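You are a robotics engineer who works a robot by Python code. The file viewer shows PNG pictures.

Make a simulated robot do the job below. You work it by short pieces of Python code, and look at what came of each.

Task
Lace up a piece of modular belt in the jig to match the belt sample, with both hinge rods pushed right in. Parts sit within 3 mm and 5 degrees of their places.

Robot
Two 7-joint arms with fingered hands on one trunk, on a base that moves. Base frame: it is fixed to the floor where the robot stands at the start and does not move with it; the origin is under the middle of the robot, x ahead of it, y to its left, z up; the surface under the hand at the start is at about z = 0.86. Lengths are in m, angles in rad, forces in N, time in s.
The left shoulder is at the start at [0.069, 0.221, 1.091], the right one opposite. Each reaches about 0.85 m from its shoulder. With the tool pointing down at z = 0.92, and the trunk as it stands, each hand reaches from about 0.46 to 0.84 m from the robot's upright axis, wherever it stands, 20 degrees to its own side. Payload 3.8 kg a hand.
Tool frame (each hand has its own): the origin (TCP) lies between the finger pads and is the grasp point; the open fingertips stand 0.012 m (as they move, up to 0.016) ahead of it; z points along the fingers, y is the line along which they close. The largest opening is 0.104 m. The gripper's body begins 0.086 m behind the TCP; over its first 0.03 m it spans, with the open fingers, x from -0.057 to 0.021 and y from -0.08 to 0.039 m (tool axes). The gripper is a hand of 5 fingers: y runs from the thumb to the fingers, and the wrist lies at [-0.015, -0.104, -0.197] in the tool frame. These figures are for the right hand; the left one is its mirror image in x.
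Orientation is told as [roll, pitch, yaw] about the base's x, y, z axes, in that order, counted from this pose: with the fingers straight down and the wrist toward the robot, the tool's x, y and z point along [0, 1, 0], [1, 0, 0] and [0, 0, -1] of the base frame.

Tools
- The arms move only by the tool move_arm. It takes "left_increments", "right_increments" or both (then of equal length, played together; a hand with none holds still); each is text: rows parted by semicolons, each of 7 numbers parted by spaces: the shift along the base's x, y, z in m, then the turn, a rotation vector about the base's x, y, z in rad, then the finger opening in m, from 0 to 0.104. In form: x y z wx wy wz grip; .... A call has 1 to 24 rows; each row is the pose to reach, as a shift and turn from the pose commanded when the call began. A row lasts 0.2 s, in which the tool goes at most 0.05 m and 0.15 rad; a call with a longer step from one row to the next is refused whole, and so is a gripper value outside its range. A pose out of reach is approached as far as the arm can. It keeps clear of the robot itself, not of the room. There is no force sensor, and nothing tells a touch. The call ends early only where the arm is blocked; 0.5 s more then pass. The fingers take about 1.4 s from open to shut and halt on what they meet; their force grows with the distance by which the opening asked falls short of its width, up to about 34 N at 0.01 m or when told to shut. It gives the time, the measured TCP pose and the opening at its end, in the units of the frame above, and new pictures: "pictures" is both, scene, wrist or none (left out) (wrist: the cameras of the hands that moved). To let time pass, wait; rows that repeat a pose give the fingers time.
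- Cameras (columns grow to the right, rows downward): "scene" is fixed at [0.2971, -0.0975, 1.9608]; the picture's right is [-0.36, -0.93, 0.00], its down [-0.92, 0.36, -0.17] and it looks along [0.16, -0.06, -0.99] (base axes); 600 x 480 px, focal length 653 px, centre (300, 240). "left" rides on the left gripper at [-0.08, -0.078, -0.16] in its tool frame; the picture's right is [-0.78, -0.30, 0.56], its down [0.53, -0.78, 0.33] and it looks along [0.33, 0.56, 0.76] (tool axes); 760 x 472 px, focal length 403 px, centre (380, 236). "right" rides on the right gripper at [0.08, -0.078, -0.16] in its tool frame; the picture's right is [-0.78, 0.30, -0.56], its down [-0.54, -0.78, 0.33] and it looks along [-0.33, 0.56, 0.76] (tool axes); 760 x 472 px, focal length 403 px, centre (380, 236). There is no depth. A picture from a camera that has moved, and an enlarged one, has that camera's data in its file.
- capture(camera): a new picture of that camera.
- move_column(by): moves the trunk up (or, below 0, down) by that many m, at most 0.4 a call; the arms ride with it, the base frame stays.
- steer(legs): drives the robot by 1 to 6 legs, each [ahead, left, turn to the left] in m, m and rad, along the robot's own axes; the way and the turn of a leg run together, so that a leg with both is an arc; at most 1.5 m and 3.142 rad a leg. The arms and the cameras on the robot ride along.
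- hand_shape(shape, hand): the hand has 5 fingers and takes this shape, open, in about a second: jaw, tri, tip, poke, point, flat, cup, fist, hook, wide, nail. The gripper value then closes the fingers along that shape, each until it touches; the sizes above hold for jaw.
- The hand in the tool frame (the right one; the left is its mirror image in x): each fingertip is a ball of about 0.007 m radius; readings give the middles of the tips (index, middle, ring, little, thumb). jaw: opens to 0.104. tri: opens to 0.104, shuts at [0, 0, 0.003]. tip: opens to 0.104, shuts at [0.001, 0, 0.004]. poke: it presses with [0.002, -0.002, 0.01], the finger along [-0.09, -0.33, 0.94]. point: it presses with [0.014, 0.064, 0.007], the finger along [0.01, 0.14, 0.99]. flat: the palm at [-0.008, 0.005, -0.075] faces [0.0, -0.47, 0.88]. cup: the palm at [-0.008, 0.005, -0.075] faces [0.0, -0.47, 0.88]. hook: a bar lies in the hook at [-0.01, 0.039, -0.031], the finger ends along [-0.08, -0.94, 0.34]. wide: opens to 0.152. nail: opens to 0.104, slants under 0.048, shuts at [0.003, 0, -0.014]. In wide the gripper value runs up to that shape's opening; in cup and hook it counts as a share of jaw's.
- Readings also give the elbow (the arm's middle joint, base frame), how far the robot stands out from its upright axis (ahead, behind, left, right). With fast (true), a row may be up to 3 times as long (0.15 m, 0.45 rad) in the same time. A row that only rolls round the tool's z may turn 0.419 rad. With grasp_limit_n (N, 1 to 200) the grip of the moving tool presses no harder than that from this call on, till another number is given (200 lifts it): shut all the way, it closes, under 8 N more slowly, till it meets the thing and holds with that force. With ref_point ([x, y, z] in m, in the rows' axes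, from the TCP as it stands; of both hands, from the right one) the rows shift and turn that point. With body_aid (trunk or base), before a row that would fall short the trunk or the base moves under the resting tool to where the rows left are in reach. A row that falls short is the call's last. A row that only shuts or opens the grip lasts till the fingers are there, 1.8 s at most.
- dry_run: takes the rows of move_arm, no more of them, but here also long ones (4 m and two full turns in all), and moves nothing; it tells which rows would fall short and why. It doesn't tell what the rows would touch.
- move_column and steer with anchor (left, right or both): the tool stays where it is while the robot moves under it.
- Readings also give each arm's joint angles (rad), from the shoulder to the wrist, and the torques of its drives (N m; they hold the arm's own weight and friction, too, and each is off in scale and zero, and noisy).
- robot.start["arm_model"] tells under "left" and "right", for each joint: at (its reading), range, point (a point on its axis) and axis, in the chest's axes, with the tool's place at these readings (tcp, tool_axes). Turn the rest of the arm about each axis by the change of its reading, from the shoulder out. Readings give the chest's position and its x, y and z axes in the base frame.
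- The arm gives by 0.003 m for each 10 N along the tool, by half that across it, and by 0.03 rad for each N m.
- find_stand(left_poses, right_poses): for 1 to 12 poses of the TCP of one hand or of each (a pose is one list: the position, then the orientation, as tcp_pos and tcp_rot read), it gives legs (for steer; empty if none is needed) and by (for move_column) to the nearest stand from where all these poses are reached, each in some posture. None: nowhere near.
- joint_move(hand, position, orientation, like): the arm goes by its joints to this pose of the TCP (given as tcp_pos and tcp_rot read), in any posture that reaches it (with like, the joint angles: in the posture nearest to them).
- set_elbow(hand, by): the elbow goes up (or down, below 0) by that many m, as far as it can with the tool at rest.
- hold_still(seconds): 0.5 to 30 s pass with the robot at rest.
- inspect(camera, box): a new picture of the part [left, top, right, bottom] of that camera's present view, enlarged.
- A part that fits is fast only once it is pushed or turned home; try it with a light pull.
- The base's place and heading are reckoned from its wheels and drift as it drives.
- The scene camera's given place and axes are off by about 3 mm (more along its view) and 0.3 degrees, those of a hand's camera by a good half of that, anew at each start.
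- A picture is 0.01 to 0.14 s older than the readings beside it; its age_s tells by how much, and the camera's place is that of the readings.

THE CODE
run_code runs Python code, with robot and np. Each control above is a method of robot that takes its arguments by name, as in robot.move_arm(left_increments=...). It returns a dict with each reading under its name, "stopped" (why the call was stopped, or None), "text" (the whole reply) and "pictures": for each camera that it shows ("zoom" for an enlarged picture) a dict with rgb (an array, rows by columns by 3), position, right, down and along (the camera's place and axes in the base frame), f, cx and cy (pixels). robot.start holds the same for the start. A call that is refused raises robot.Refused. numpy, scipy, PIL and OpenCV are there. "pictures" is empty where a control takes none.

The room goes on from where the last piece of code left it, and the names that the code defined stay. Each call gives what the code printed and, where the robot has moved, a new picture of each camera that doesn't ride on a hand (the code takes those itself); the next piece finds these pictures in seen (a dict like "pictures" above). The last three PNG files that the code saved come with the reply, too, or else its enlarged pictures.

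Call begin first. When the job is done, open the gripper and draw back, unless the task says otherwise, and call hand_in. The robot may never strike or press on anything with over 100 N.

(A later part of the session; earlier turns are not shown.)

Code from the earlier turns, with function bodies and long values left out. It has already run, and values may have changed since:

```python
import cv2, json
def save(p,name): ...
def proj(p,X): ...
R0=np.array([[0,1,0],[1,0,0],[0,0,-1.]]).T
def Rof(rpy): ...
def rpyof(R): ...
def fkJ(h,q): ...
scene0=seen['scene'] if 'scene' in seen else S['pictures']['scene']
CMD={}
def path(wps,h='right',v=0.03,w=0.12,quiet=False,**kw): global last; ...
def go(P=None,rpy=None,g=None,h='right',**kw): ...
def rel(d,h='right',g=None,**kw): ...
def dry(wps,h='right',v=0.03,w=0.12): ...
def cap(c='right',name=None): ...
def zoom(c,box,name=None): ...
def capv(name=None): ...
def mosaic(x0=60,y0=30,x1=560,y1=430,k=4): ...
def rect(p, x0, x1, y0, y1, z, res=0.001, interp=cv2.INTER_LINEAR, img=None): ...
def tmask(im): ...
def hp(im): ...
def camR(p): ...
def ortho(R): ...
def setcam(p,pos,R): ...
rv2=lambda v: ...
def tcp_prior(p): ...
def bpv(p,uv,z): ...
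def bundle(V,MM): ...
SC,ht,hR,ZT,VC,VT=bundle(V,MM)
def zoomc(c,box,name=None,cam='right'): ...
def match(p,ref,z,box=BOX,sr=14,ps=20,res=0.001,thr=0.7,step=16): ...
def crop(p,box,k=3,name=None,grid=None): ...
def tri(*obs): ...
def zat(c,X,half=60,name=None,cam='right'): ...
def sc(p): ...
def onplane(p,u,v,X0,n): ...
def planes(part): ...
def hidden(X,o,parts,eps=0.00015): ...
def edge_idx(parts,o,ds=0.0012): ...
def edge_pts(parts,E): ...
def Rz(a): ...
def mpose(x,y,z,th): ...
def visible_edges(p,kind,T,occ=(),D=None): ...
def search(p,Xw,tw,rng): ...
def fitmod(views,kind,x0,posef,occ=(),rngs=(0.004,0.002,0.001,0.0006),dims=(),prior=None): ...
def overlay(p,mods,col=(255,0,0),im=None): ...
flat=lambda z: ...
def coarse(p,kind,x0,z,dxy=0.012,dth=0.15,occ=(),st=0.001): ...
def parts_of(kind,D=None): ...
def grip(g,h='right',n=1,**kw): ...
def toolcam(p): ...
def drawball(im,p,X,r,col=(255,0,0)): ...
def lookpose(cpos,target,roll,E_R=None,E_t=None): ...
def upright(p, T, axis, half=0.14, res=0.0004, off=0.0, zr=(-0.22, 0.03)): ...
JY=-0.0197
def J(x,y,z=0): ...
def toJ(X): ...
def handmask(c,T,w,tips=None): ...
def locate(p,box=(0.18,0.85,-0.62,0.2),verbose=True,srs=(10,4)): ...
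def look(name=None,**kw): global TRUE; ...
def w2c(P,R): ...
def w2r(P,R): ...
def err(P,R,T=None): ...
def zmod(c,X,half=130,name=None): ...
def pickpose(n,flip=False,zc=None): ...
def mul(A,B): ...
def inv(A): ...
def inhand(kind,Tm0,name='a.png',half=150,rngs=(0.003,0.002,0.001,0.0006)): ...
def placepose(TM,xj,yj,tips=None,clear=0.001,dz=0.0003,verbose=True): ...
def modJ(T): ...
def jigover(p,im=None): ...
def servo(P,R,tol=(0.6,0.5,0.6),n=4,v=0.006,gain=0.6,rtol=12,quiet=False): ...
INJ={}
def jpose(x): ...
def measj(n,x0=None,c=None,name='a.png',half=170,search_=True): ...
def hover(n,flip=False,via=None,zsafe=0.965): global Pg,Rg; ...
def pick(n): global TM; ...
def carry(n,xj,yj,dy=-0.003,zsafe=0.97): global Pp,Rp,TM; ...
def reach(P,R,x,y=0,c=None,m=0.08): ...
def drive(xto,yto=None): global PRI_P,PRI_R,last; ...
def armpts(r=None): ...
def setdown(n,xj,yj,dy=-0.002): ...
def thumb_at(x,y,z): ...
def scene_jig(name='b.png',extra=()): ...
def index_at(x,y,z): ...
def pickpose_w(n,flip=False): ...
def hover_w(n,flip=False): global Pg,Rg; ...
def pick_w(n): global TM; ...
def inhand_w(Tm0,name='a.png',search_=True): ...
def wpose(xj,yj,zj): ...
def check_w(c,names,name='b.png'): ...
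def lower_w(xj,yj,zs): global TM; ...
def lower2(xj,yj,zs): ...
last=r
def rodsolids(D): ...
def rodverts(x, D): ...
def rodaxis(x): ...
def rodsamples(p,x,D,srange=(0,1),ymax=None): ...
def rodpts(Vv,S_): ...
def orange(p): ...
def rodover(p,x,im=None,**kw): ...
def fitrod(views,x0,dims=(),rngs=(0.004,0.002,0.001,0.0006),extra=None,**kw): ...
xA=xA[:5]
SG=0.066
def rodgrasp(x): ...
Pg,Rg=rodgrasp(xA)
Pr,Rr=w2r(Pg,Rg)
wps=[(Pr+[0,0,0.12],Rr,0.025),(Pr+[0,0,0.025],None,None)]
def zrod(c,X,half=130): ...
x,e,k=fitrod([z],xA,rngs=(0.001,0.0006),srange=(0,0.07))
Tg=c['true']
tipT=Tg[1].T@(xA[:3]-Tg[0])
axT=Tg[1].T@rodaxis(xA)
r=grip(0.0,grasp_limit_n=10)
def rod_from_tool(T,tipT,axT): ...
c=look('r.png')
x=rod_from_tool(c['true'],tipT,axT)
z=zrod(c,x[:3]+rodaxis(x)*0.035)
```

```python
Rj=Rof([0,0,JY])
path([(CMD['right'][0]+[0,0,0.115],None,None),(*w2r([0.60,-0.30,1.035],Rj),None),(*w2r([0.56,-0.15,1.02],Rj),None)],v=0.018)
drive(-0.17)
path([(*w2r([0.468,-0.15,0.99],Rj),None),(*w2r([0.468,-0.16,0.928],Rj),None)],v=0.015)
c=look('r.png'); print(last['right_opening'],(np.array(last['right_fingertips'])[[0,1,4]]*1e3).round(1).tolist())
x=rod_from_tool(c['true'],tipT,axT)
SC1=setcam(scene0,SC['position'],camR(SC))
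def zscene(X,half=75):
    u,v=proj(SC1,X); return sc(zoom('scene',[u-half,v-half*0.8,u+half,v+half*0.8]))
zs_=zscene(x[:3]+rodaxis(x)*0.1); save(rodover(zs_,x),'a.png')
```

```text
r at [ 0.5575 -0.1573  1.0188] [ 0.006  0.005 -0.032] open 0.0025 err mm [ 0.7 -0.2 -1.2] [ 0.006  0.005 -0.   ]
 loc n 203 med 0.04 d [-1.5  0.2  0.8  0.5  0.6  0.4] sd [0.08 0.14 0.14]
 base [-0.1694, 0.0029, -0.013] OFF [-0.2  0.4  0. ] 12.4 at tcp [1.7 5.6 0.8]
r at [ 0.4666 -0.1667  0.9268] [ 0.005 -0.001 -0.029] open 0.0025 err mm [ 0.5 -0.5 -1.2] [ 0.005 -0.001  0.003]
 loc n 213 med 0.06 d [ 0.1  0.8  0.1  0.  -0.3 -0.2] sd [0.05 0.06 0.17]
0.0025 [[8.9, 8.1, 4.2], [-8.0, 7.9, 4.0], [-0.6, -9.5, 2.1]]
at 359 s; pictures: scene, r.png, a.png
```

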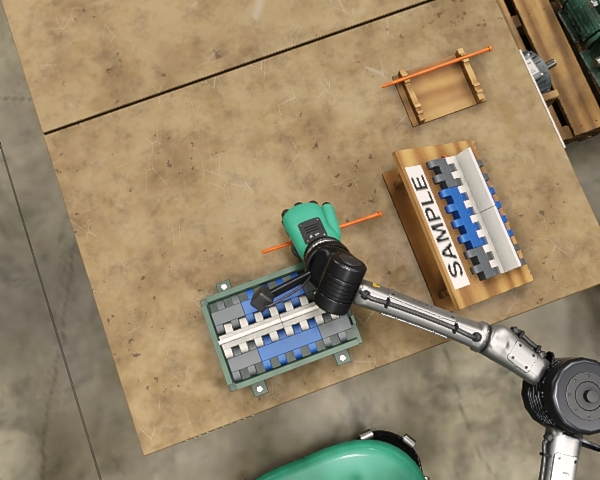

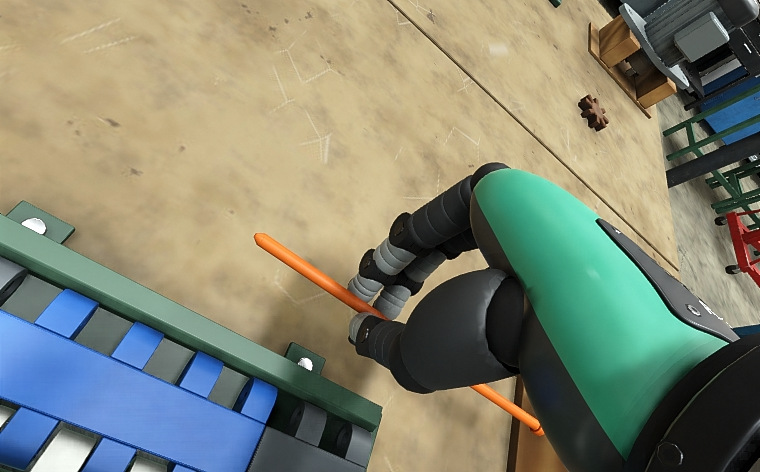

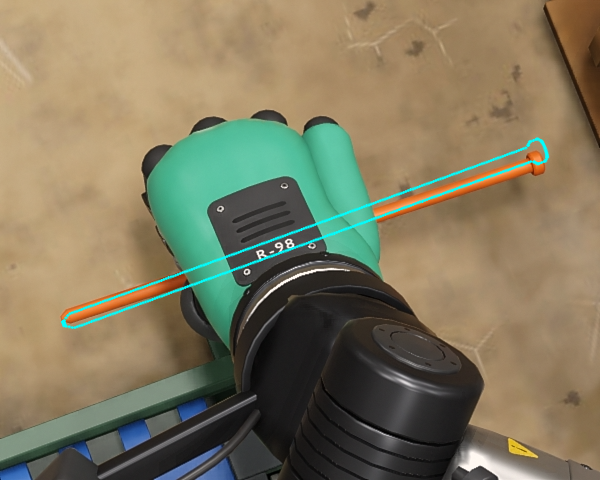

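```python
def measrod(c,x0,name='a.png',held=True,scene=True,rngs=(0.005,0.003,0.0015,0.0008,0.0006),ymax=None):
    global tipT,axT
    a=rodaxis(x0); T=c['true']; vs=[zrod(c,x0[:3]+a*0.035,120)]
    u,v=proj(c,x0[:3]+a*0.18)
    if 60<u<700 and 30<v<460: z=zat(c,x0[:3]+a*0.175,70); vs.append(z)
    if scene: vs.append(zscene(x0[:3]+a*0.1))
    def ex(x):
        tp=T[1].T@(x[:3]-T[0]); aa=T[1].T@rodaxis(x); g=tp-aa*tp[0]/aa[0]
        return np.repeat([(g[1]+0.0003)*1e3*0.15,(g[2]-0.0032)*1e3*0.15],6)
    x,e,k=fitrod(vs,x0,rngs=rngs,extra=ex if held else None,ymax=ymax)
    tp=T[1].T@(x[:3]-T[0]); aa=T[1].T@rodaxis(x); g=tp-aa*tp[0]/aa[0]
    print(' rod tip in jig',(toJ(x[:3])*1e3).round(2),'yaw,pitch',round((x[3]-JY)*1e3,1),round(x[4]*1e3,1),'| tool tip',(tp*1e3).round(1),'at grasp',(g[1:]*1e3).round(1),'res',e,k)
    if held: tipT,axT=tp,aa
    if name:
        ims=[cv2.copyMakeBorder(rodover(z,x,ymax=ymax),0,480-z['rgb'].shape[0],0,760-z['rgb'].shape[1],cv2.BORDER_CONSTANT) for z in vs]
        save(np.hstack([ims[0],ims[-1]]) if len(ims)<3 else np.vstack([np.hstack(ims[:2]),np.hstack([ims[2],ims[2]*0])]),name)
    return x
x=measrod(c,rod_from_tool(c['true'],tipT,axT))
```

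```text
rod tip in jig [111.5   -6.02  29.04] yaw,pitch -20.0 73.0 | tool tip [65.9  1.3 -1.5] at grasp [-0.1  3. ] res 0.069 [129, 123, 257]
at 359 s; pictures: a.png
```

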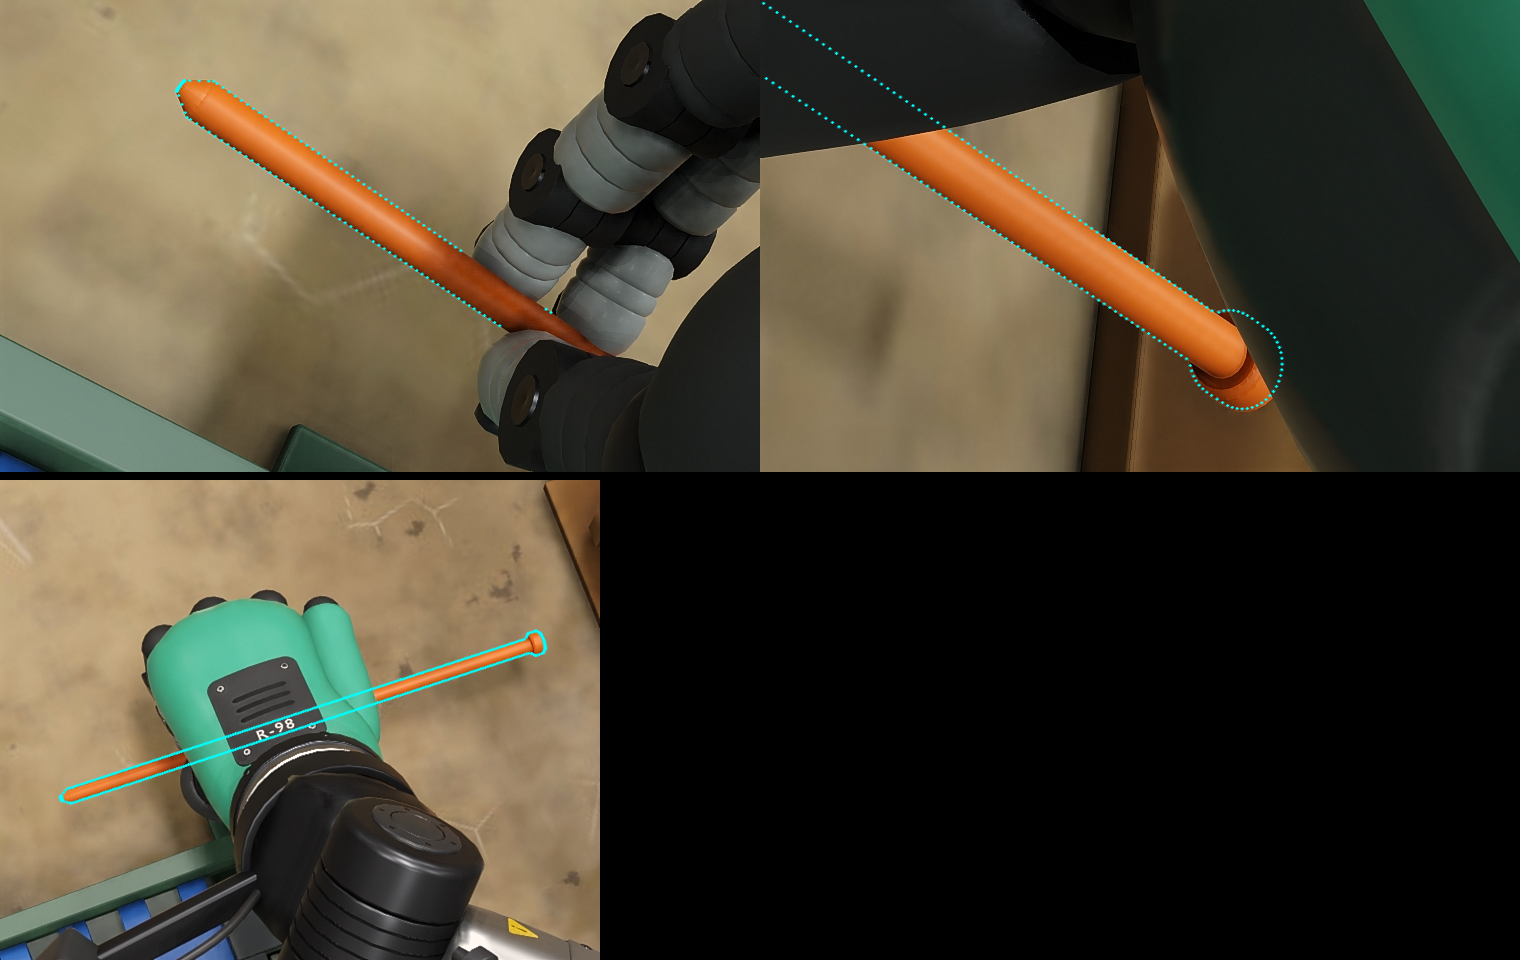

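```python
def rodpose(xj,yj,zj,pitch=0.0,yaw=0.0):
    a0=Rj@axT; a1=rodaxis([0,0,0,JY+yaw,pitch]); v=np.cross(a0,a1); R=rv2(v/np.linalg.norm(v)*np.arcsin(np.linalg.norm(v)))@Rj
    return J(xj,yj,zj)-R@tipT,R
HZ=0.00735
p1=rodpose(0.105,-0.08,0.018); p2=rodpose(0.105,-0.109,0.010); p3=rodpose(0.02,-0.109,0.010)
print(p2[0],rpyof(p2[1]),'tail',J(0.105,-0.109-0.206,0.01))
path([(*w2c(*p1),None),(*w2c(*p2),None)],v=0.01); print(armpts()[3:6].round(3))
c=look('r.png'); x=measrod(c,rod_from_tool(c['true'],tipT,axT),rngs=(0.003,0.0015,0.0008,0.0006))
```

```text
[ 0.4621356  -0.26265101  0.91358428] [-0.06739462  0.00074384  0.00236501] tail [ 0.45924453 -0.40280724  0.9106    ]
r at [ 0.4572 -0.2688  0.9128] [-0.07  -0.001 -0.016] open 0.0015 err mm [-0.5  0.1 -1. ] [ 0.003 -0.002 -0.004]
[[ 0.076 -0.448  1.09 ]
 [ 0.177 -0.406  1.096]
 [ 0.351 -0.268  1.111]]
 loc n 138 med 0.05 d [-0.3 -0.1  0.1 -0.3  0.5  0.8] sd [0.06 0.06 0.15]
 rod tip in jig [ 104.15 -108.87    9.2 ] yaw,pitch -24.9 -6.8 | tool tip [65.7  2.2 -0.7] at grasp [-0.6  3.5] res 0.067 [129, 133, 125]
at 362 s; pictures: scene, r.png, a.png
```

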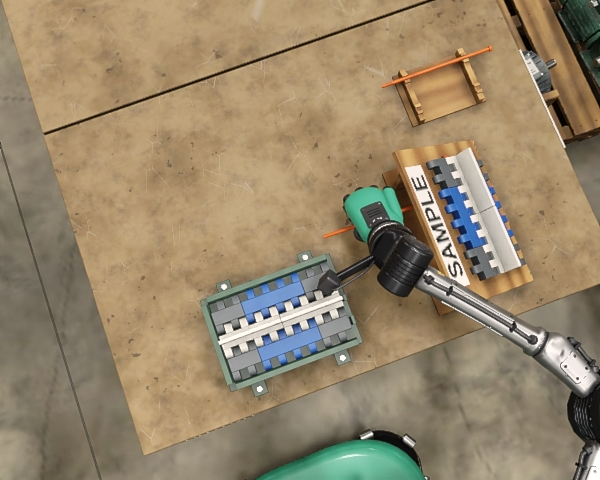

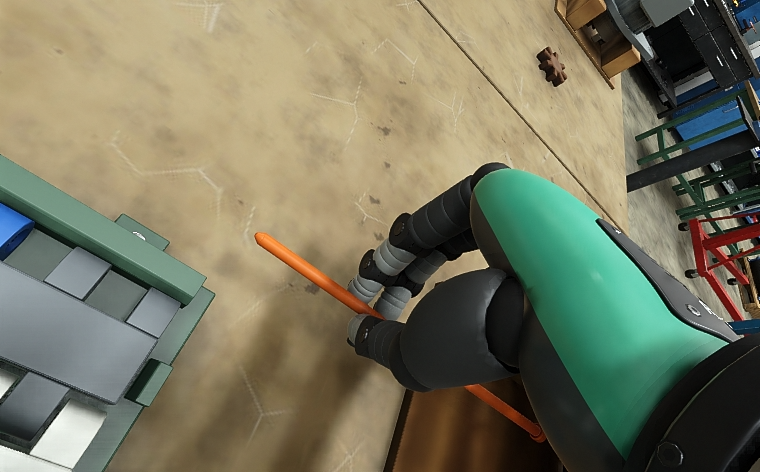

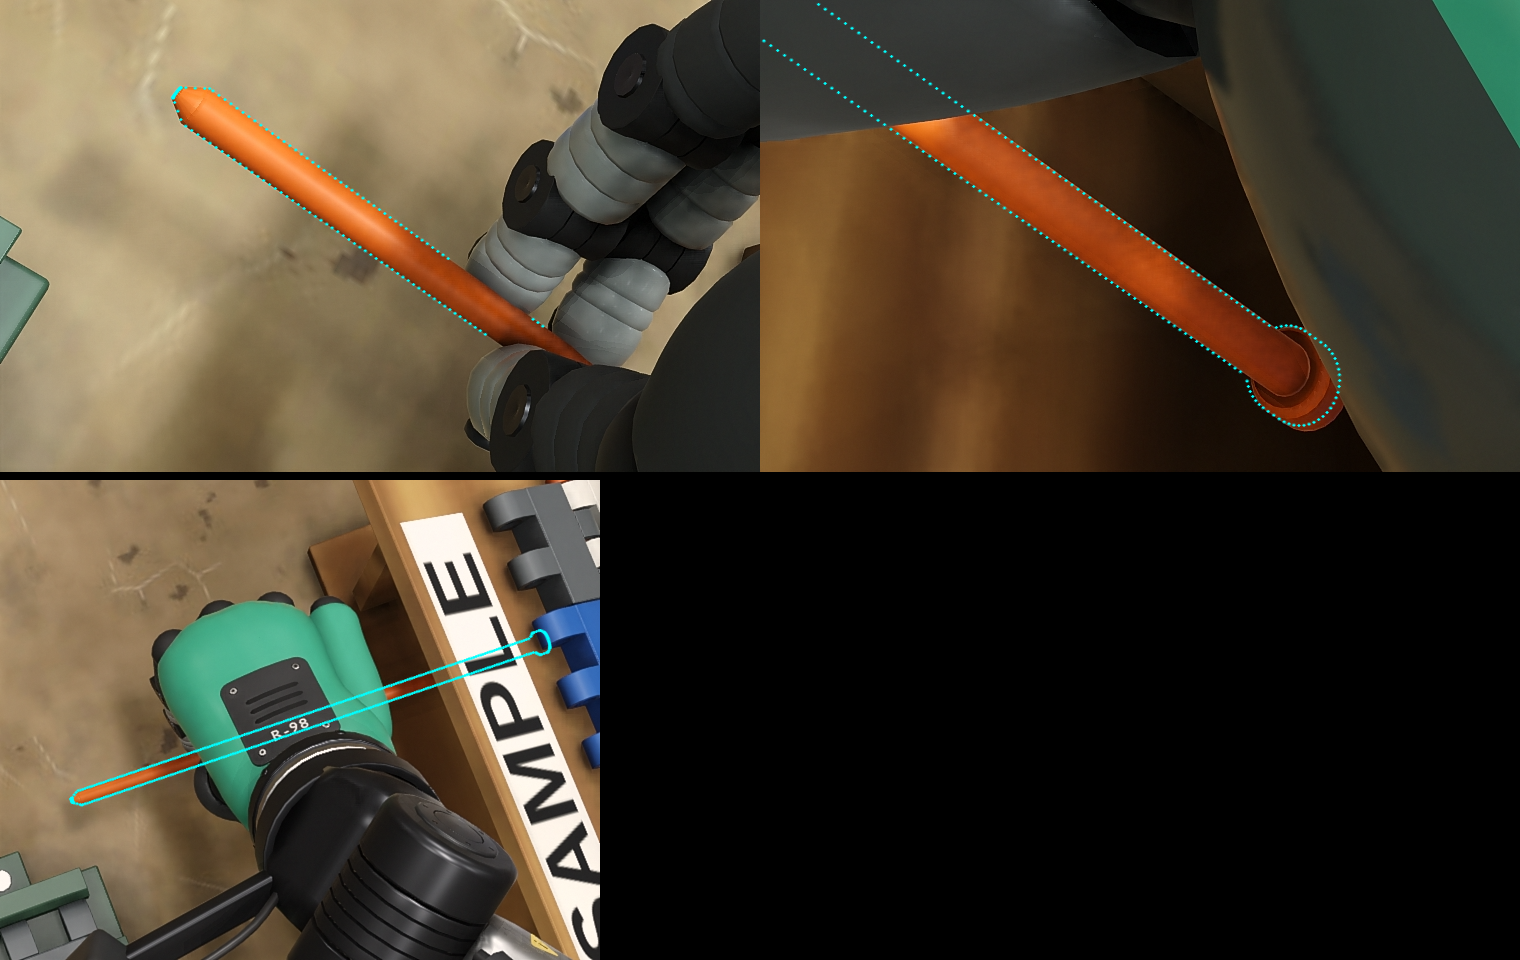

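```python
path([(*w2c(*rodpose(0.10,-0.110,0.0125)),None),(*w2c(*rodpose(-0.019,-0.110,0.0125)),None)],v=0.012); print(armpts()[3:6].round(3))
c=look('r.png'); x=measrod(c,rod_from_tool(c['true'],tipT,axT),rngs=(0.003,0.0015,0.0008,0.0006))
```

```text
r at [ 0.3369 -0.2671  0.9183] [-0.068  0.005  0.012] open 0.0009 err mm [ 0.7 -1.   1.7] [-0.002  0.002 -0.001]
[[-0.006 -0.496  1.094]
 [ 0.086 -0.437  1.101]
 [ 0.233 -0.27   1.115]]
 loc n 108 med 0.05 d [-0.   0.8 -1.2  0.3 -1.  -0.2] sd [0.1  0.12 0.21]
 rod tip in jig [ -18.11 -110.46   12.58] yaw,pitch 16.5 -12.4 | tool tip [65.8  1.1 -0.9] at grasp [-0.7  2.8] res 0.062 [130, 125, 146]
at 364 s; pictures: scene, r.png, a.png
```

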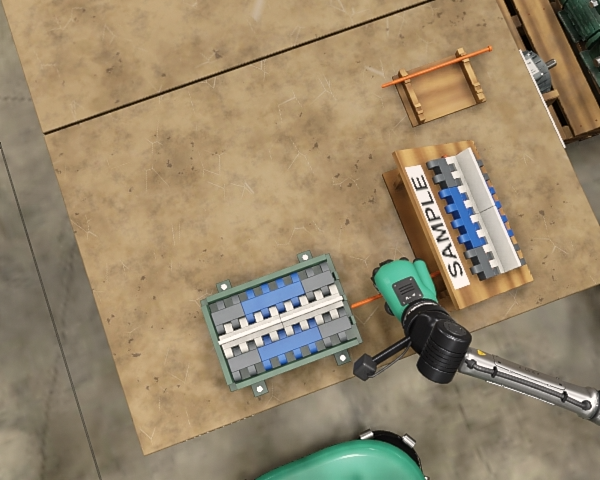

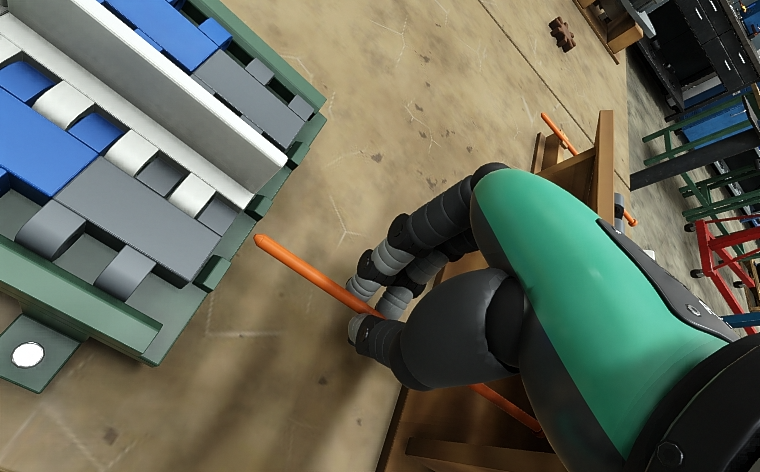

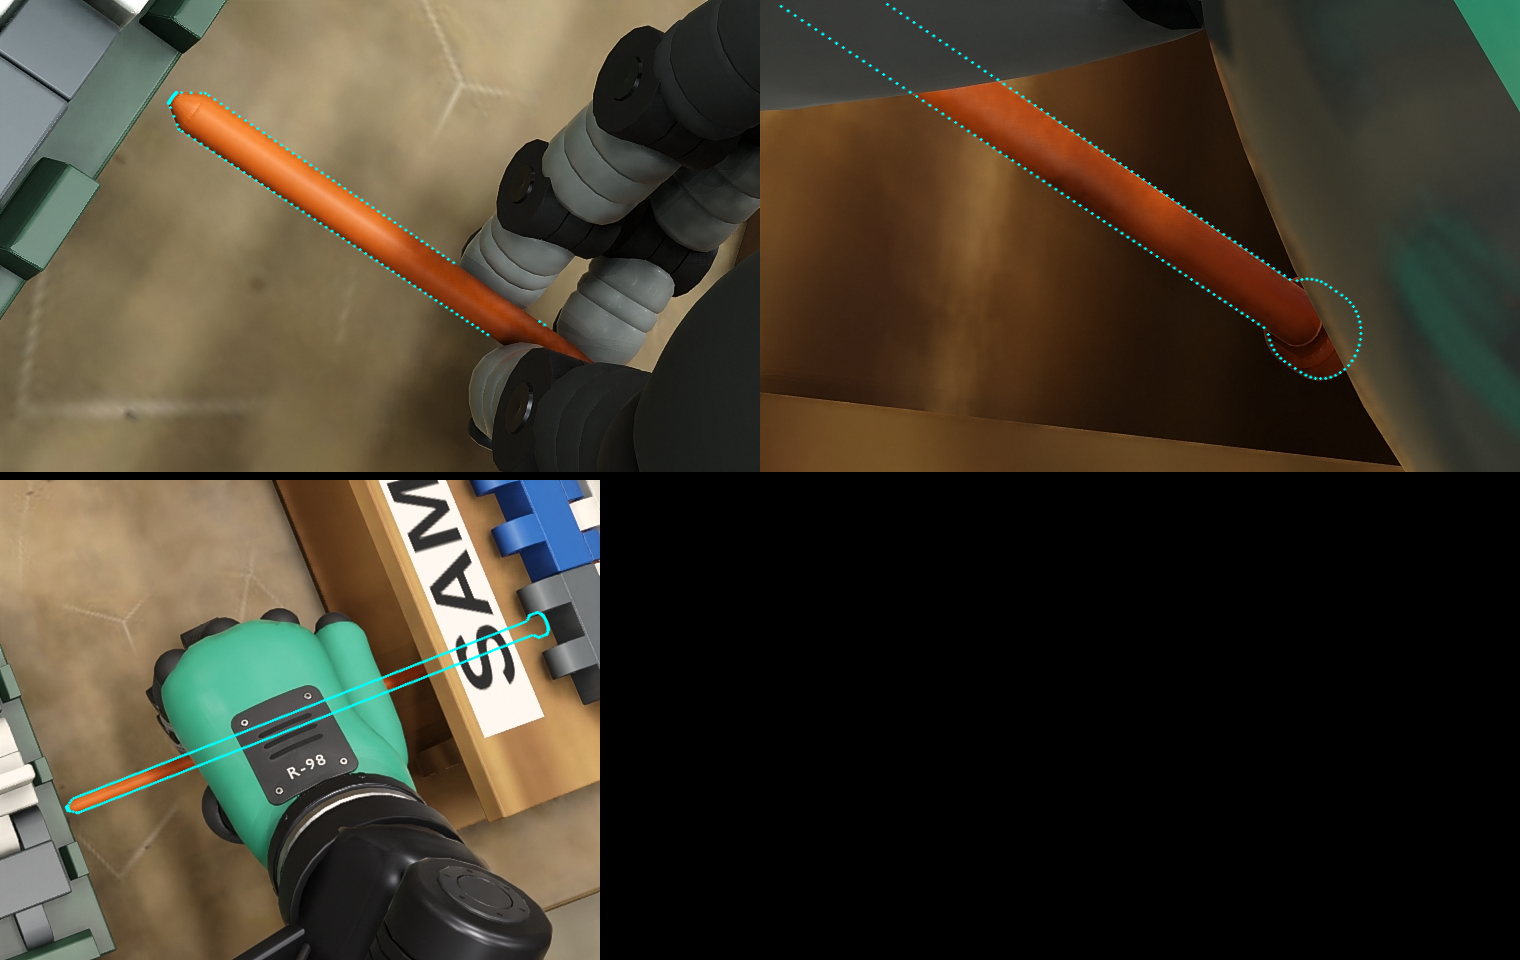

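```python
XH=-0.0192
for i in range(3):
    c=servo(*rodpose(XH,-0.1018,HZ),n=2,v=0.004,tol=(0.5,0.8,0.5)); x=measrod(c,rod_from_tool(c['true'],tipT,axT),rngs=(0.003,0.0015,0.0008,0.0006)); tj=toJ(x[:3])
    if abs(tj[0]-XH)<0.0007 and abs(tj[2]-HZ)<0.0007: break
z=zat(c,x[:3],80); save(overlay(z,[(k[0],jpose(v)) for k,v in INJ.items()],im=rodover(z,x)),'b.png')
```

```text
servo 1 err [-0.75 -0.39  1.04] [ 0.1 -0.  -0.4]
 rod tip in jig [ -20.91 -102.71   10.07] yaw,pitch 15.9 26.6 | tool tip [65.3  0.1 -2.5] at grasp [-0.6  2.9] res 0.06 [125, 126, 128]
 servo 0 err [ 0.35  0.21 -0.36] [ 2.2 -3.7  2.5]
 rod tip in jig [ -19.02 -101.58    7.2 ] yaw,pitch 2.6 2.4 | tool tip [65.2  0.1 -2.6] at grasp [-0.6  2.8] res 0.069 [127, 122, 135]
at 366 s; pictures: scene, a.png, b.png
```

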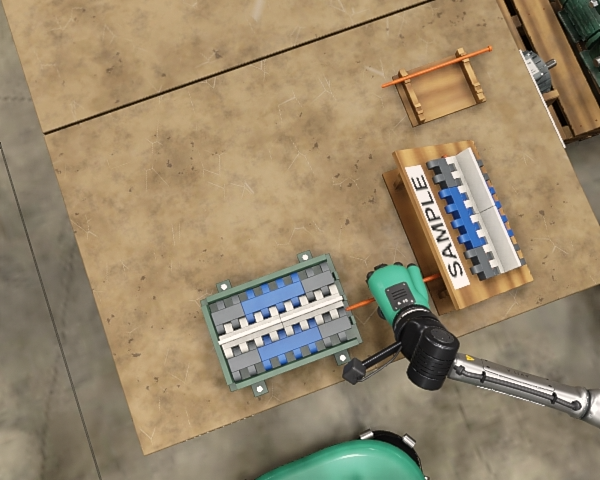

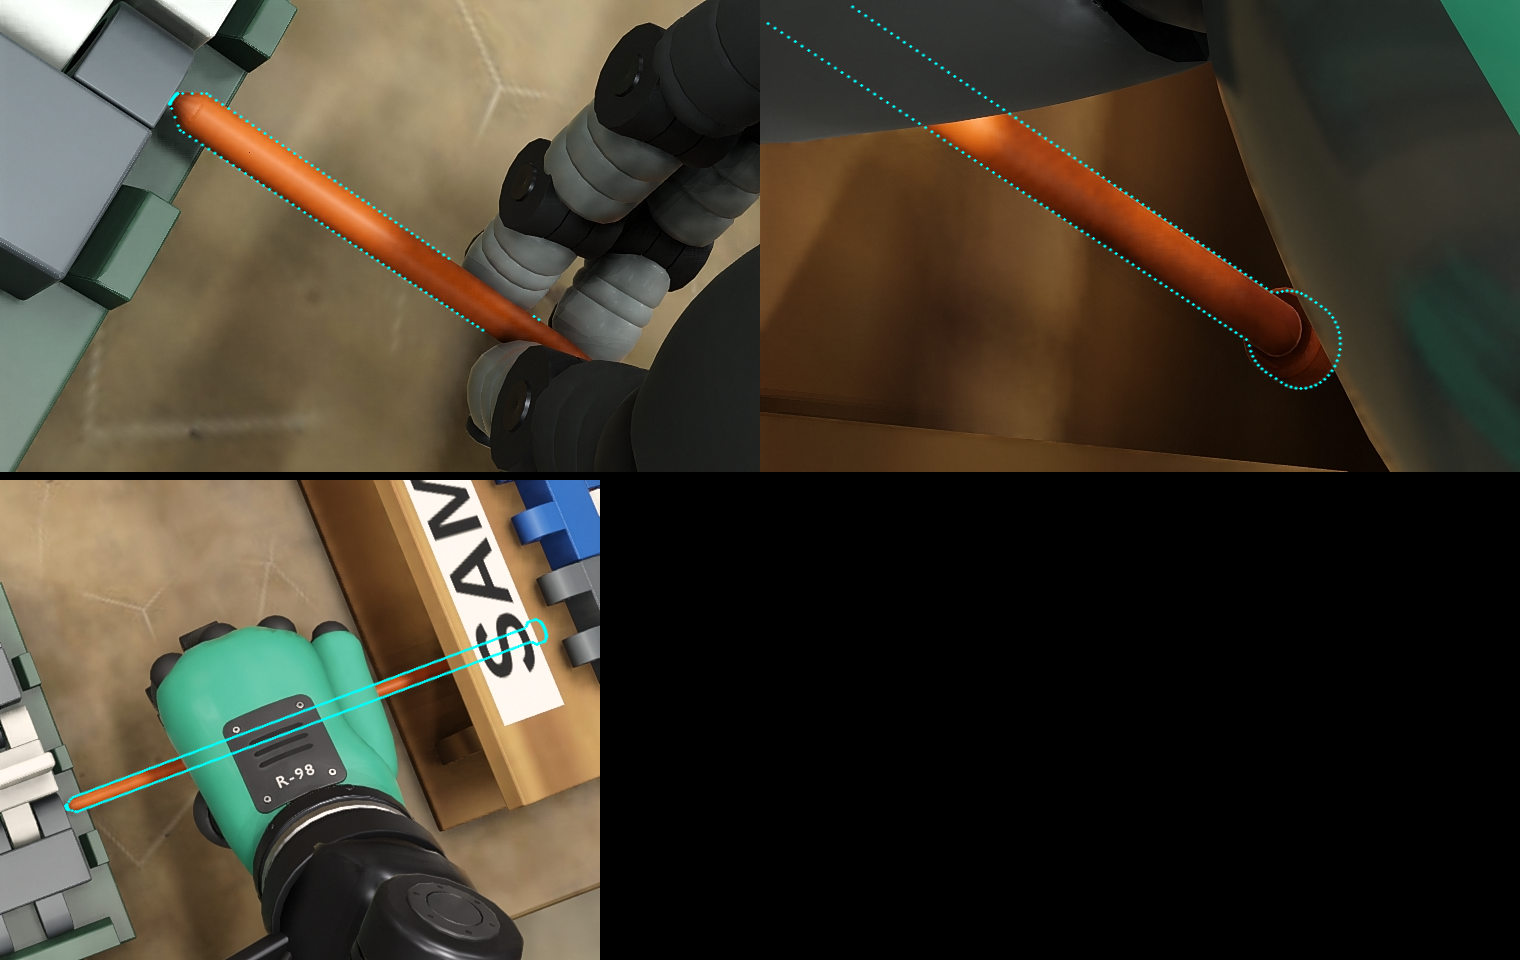

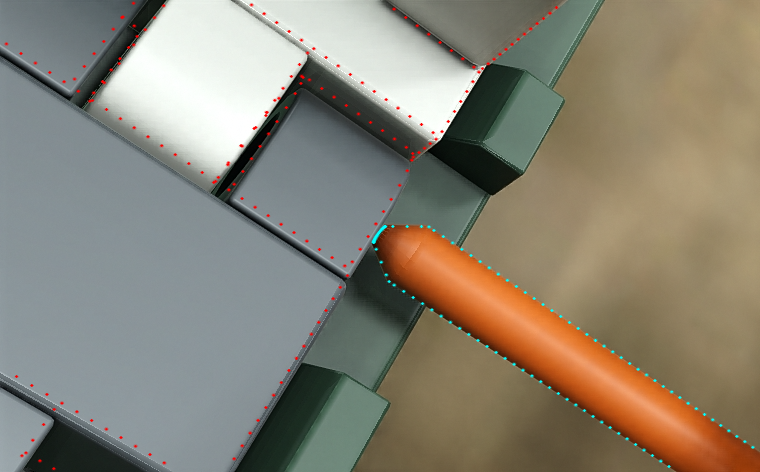

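```python
def rodcheck(c,name='b.png'):
    x0=rod_from_tool(c['true'],tipT,axT); T=c['true']; a=rodaxis(x0)
    vs=[zrod(c,T[0]+[0,0.03,0],120)]; zh=zat(c,x0[:3]+a*0.185,70); vs.append(zh)
    p=zscene(x0[:3]+a*0.1); vs.append(p)
    def ex(x):
        tp=T[1].T@(x[:3]-T[0]); aa=T[1].T@rodaxis(x); g=tp-aa*tp[0]/aa[0]
        return np.repeat([(g[1]+0.0003)*1e3*0.15,(g[2]-0.0032)*1e3*0.15],6)
    x,e,k=fitrod(vs,x0,rngs=(0.003,0.0015,0.0008),extra=ex,ymax=-0.190); tp=T[1].T@(x[:3]-T[0]); a=rodaxis(x); ent=x[:3]+a*((J(0,-0.1)[1]-x[1])/a[1])
    print(' tip',(toJ(x[:3])*1e3).round(1),'entry',(toJ(ent)*1e3).round(1),'yaw,pitch',round((x[3]-JY)*1e3,1),round(x[4]*1e3,1),'tool tip',(tp*1e3).round(1),'tcp',(toJ(T[0])*1e3).round(1),e,k)
    if name: save(np.vstack([rodover(vs[0],x,ymax=-0.19),rodover(vs[1],x)]),name)
    return x
XH=-0.0196
go(*w2c(*rodpose(XH,-0.092,HZ)),v=0.002); c=look(); x=rodcheck(c)
```

```text
r at [ 0.3356 -0.2472  0.9097] [-0.079 -0.004 -0.019] open 0.0011 err mm [ 0.7 -0.5  0.5] [ 0.003 -0.007  0.003]
 loc n 84 med 0.04 d [-0.8  0.2  0.4 -0.2  1.4  0.8] sd [0.26 0.18 0.35]
 tip [-19.3 -90.9   6.7] entry [ -19.2 -100.4    6.7] yaw,pitch 6.1 7.7 tool tip [65.4 -0.  -2.8] tcp [ -18.4 -156.3    9.2] 0.069 [76, 128, 116]
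at 368 s; pictures: scene, b.png
```

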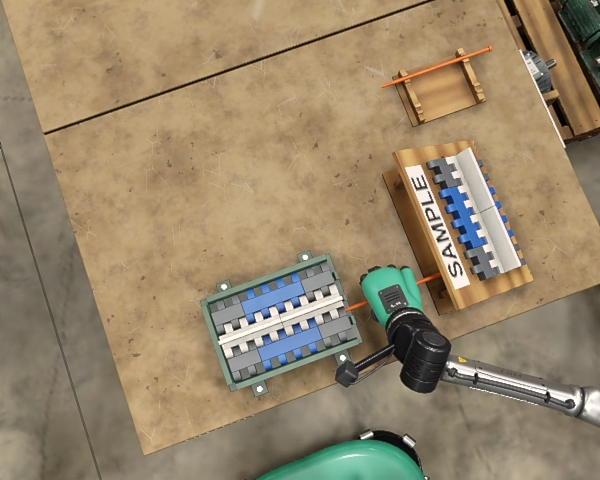

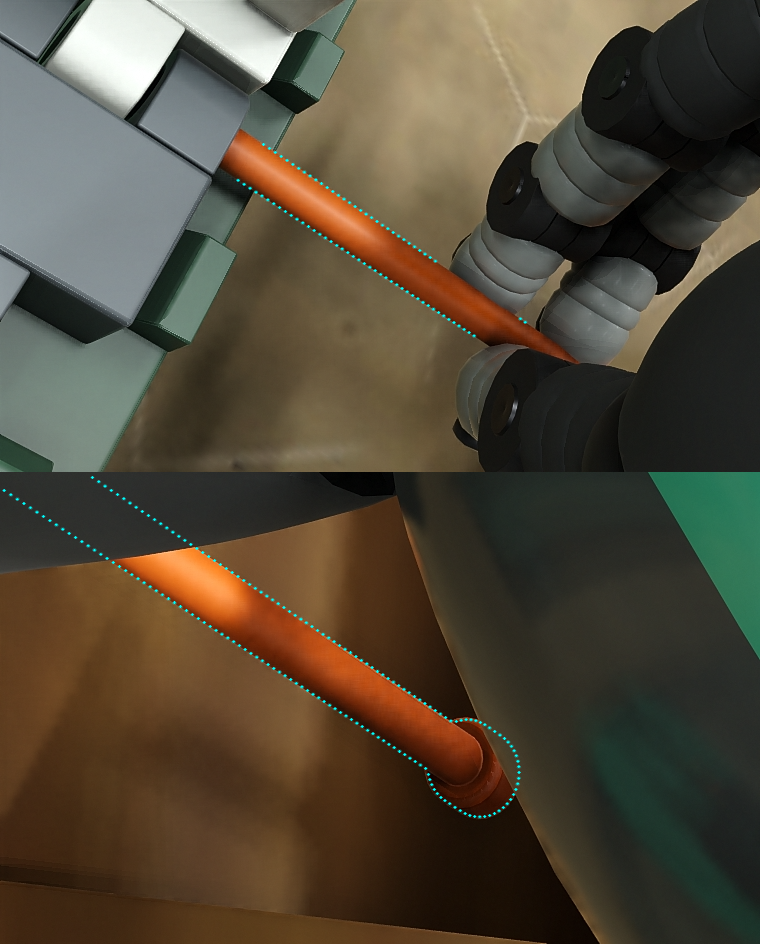

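```python
for yj in(-0.082,-0.072,-0.063):
    go(*w2c(*rodpose(XH,yj,HZ)),v=0.003,quiet=True); c=look(verbose=False); x=rodcheck(c)
    if abs((c['true'][1].T@(x[:3]-c['true'][0]))[0]-tipT[0])>0.003: print('slip'); break
```

```text
tip [-19.9 -81.6   6.8] entry [ -19.8 -100.4    7.1] yaw,pitch 2.5 -17.6 tool tip [66.1  0.  -2.2] tcp [ -19.6 -147.7   10.1] 0.071 [60, 111, 109]
 tip [-19.9 -89.8   9.7] entry [ -19.6 -100.4    8.9] yaw,pitch 25.8 74.5 tool tip [47.  -0.3 -2.4] tcp [ -18.9 -136.8   11. ] 0.123 [37, 72, 127]
slip
at 370 s; pictures: scene, b.png
```

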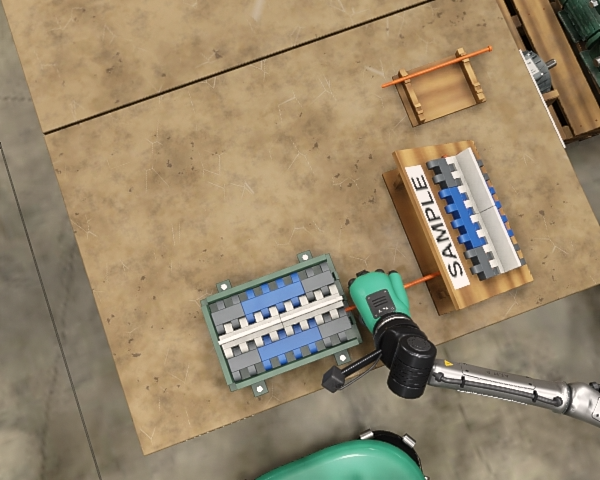

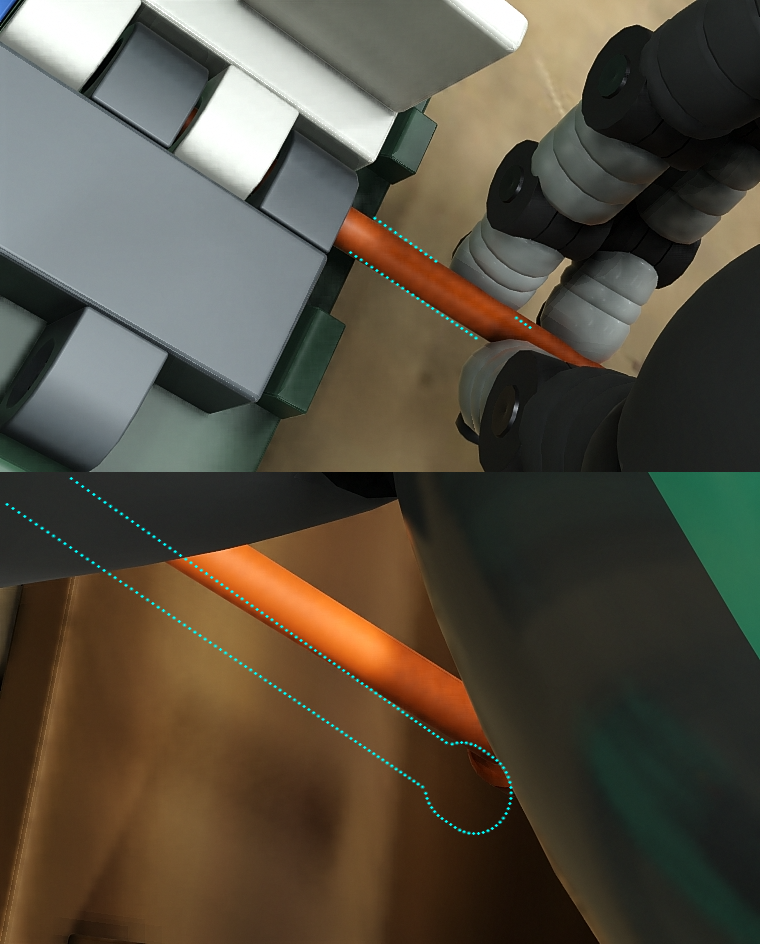

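```python
def rodcheck(c,name='b.png',x0=None,held=True):
    x0=rod_from_tool(c['true'],tipT,axT) if x0 is None else x0; T=c['true']; a=rodaxis(x0)
    vs=[zrod(c,T[0]+[0,0.03,0],120)]; zh=zat(c,x0[:3]+a*0.18,80); zh['mask']=handmask(zh,T,last['right_opening'])*0+1; vs.append(zh)
    vs.append(zscene(x0[:3]+a*0.1)); sg=(T[0]-x0[:3])@a; G=x0[:3]+a*sg; best=None
    def ex(x):
        tp=T[1].T@(x[:3]-T[0]); aa=T[1].T@rodaxis(x); g=tp-aa*tp[0]/aa[0]
        return np.r_[np.repeat([(g[1]+0.0003)*1e3*0.15,(g[2]-0.0032)*1e3*0.15],6 if held else 0),np.repeat((x[1]-x0[1])*1e3*0.05,4)]
    for dy in(0,-0.025,0.025,-0.05,0.05):
        xs_=x0.copy(); xs_[3]+=dy; xs_[:3]=G-rodaxis(xs_)*sg
        x,e,k=fitrod(vs,xs_,rngs=(0.002,0.0012,0.0007),extra=ex,ymax=-0.190); s=sum(k)/(e+0.1)
        if best is None or s>best[0]: best=(s,x,e,k)
    _,x,e,k=best; tp=T[1].T@(x[:3]-T[0]); a=rodaxis(x); ent=x[:3]+a*((J(0,-0.1)[1]-x[1])/a[1])
    print(' tip',(toJ(x[:3])*1e3).round(1),'entry',(toJ(ent)*1e3).round(1),'yaw,pitch',round((x[3]-JY)*1e3,1),round(x[4]*1e3,1),'tool tip',(tp*1e3).round(1),'tcp',(toJ(T[0])*1e3).round(1),e,k)
    if name: save(np.vstack([rodover(vs[0],x,ymax=-0.19),rodover(vs[1],x)]),name); save(rodover(vs[2],x,ymax=-0.19),'a.png')
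    return x
x=rodcheck(c); print(last['right_opening'],(np.array(last['right_fingertips'])[[0,1,4]]*1e3).round(1).tolist())
```

```text
tip [-20.2 -71.3   6.6] entry [ -19.6 -100.4    7.4] yaw,pitch 21.8 -26.6 tool tip [65.6 -0.3 -0.9] tcp [ -18.9 -136.8   11. ] 0.069 [37, 98, 129]
0.0035 [[8.7, 7.8, 3.5], [-8.6, 8.2, 3.2], [-0.2, -8.1, 2.3]]
at 370 s; pictures: b.png, a.png
```

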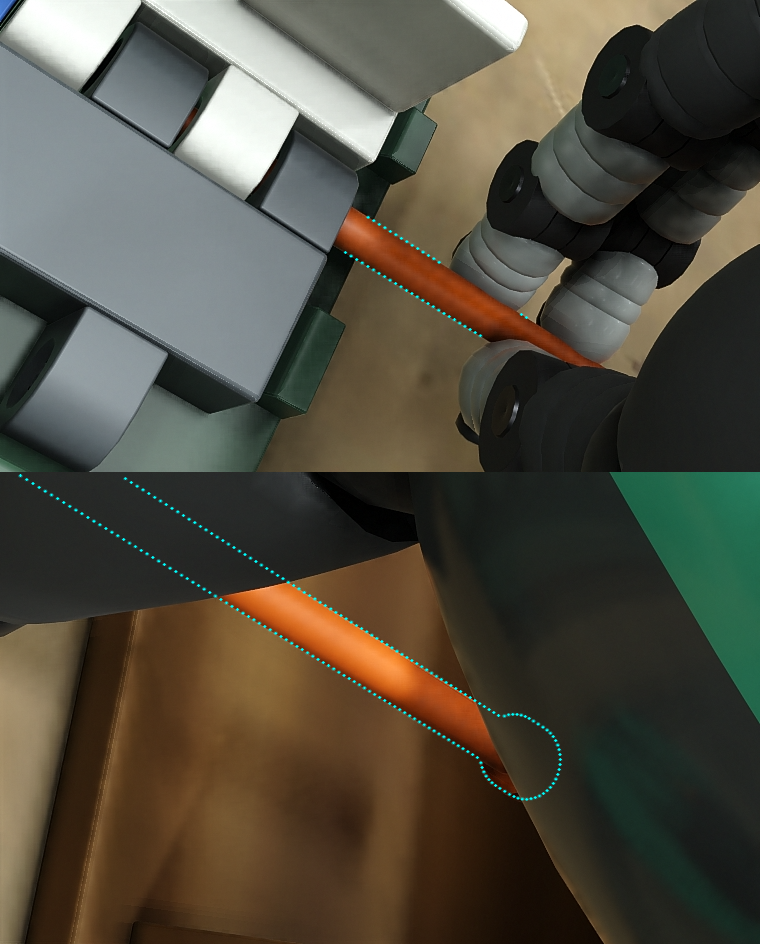

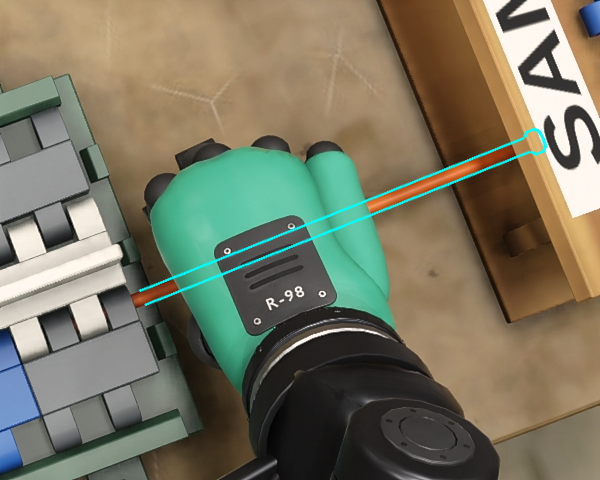

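```python
def handpose(y,lean=0.0,dx=0.0004,dz=0.003,yaw=0.0): return J(XH+dx,y,HZ+dz),Rz(JY+yaw)@rv2([lean,0,0])@R0
print(rpyof(c['true'][1]))
go(*w2c(*handpose(-0.128,-0.06,dz=0.0027)),v=0.003); c=look(); x=rodcheck(c)
```

```text
[-0.0805452  -0.0015061  -0.00510717]
r at [ 0.335  -0.219   0.9105] [-0.061  0.    -0.038] open 0.0035 err mm [-0.4 -0.7  1.2] [ 0.002  0.001 -0.005]
 loc n 75 med 0.05 d [ 0.5  0.2  0.4 -0.9  0.4  0.4] sd [0.34 0.21 0.32]
 tip [-19.9 -63.2   7.4] entry [ -19.6 -100.4    7.6] yaw,pitch 10.3 -5.1 tool tip [65.7 -1.  -1.5] tcp [ -19.2 -128.8   10. ] 0.059 [25, 100, 146]
at 371 s; pictures: scene, b.png, a.png
```

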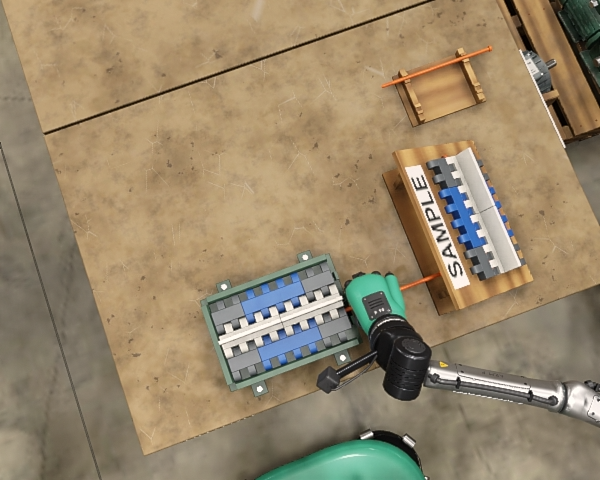

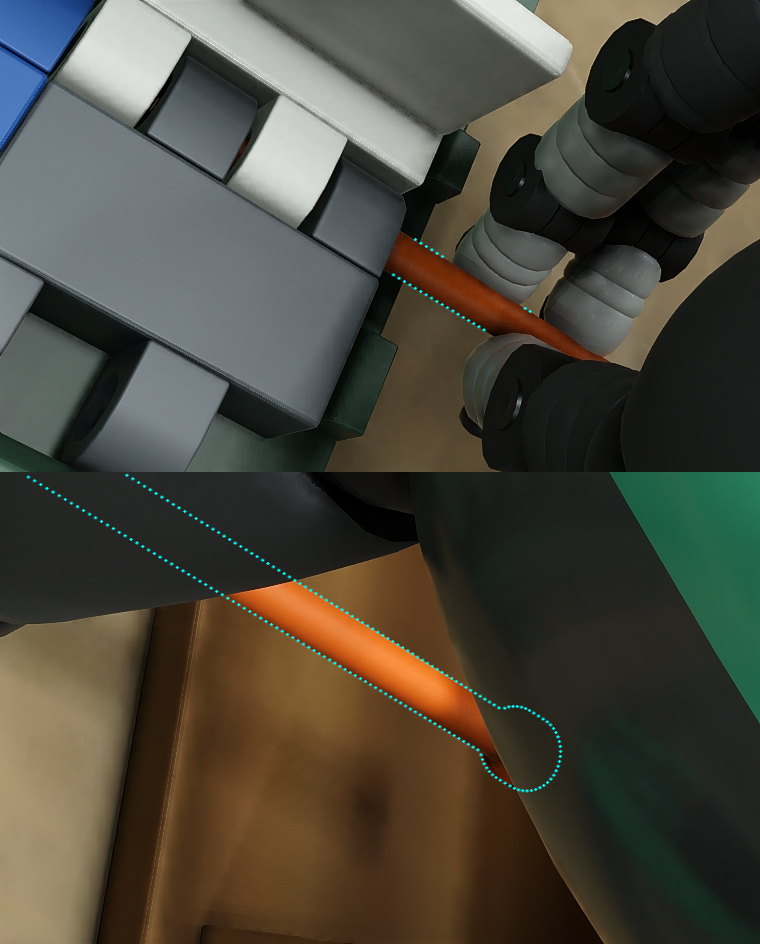

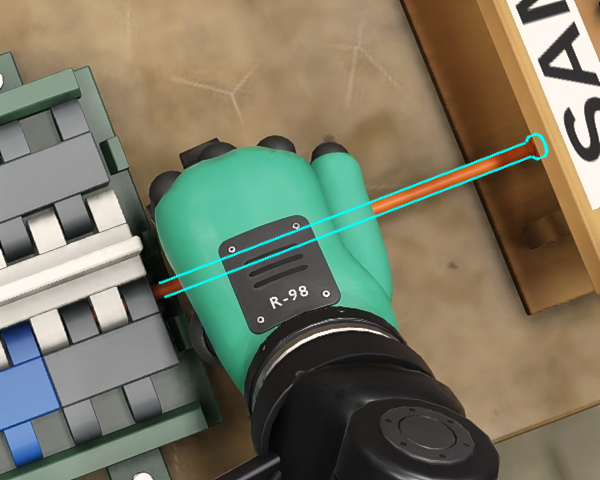

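```python
grip(0.018); last=robot.hold_still(seconds=0.5); c=look(); x=rodcheck(c,x0=x,held=False)
```

```text
loc n 75 med 0.05 d [0.3 0.4 0.4 0.  0.2 0.3] sd [0.33 0.24 0.43]
 tip [-19.3 -67.6   6.8] entry [ -19.3 -100.4    5.5] yaw,pitch 1.3 41.3 tool tip [61.1  0.  -0.3] tcp [ -19.6 -128.6   10.2] 0.081 [79, 86, 130]
at 373 s; pictures: scene, b.png, a.png
```

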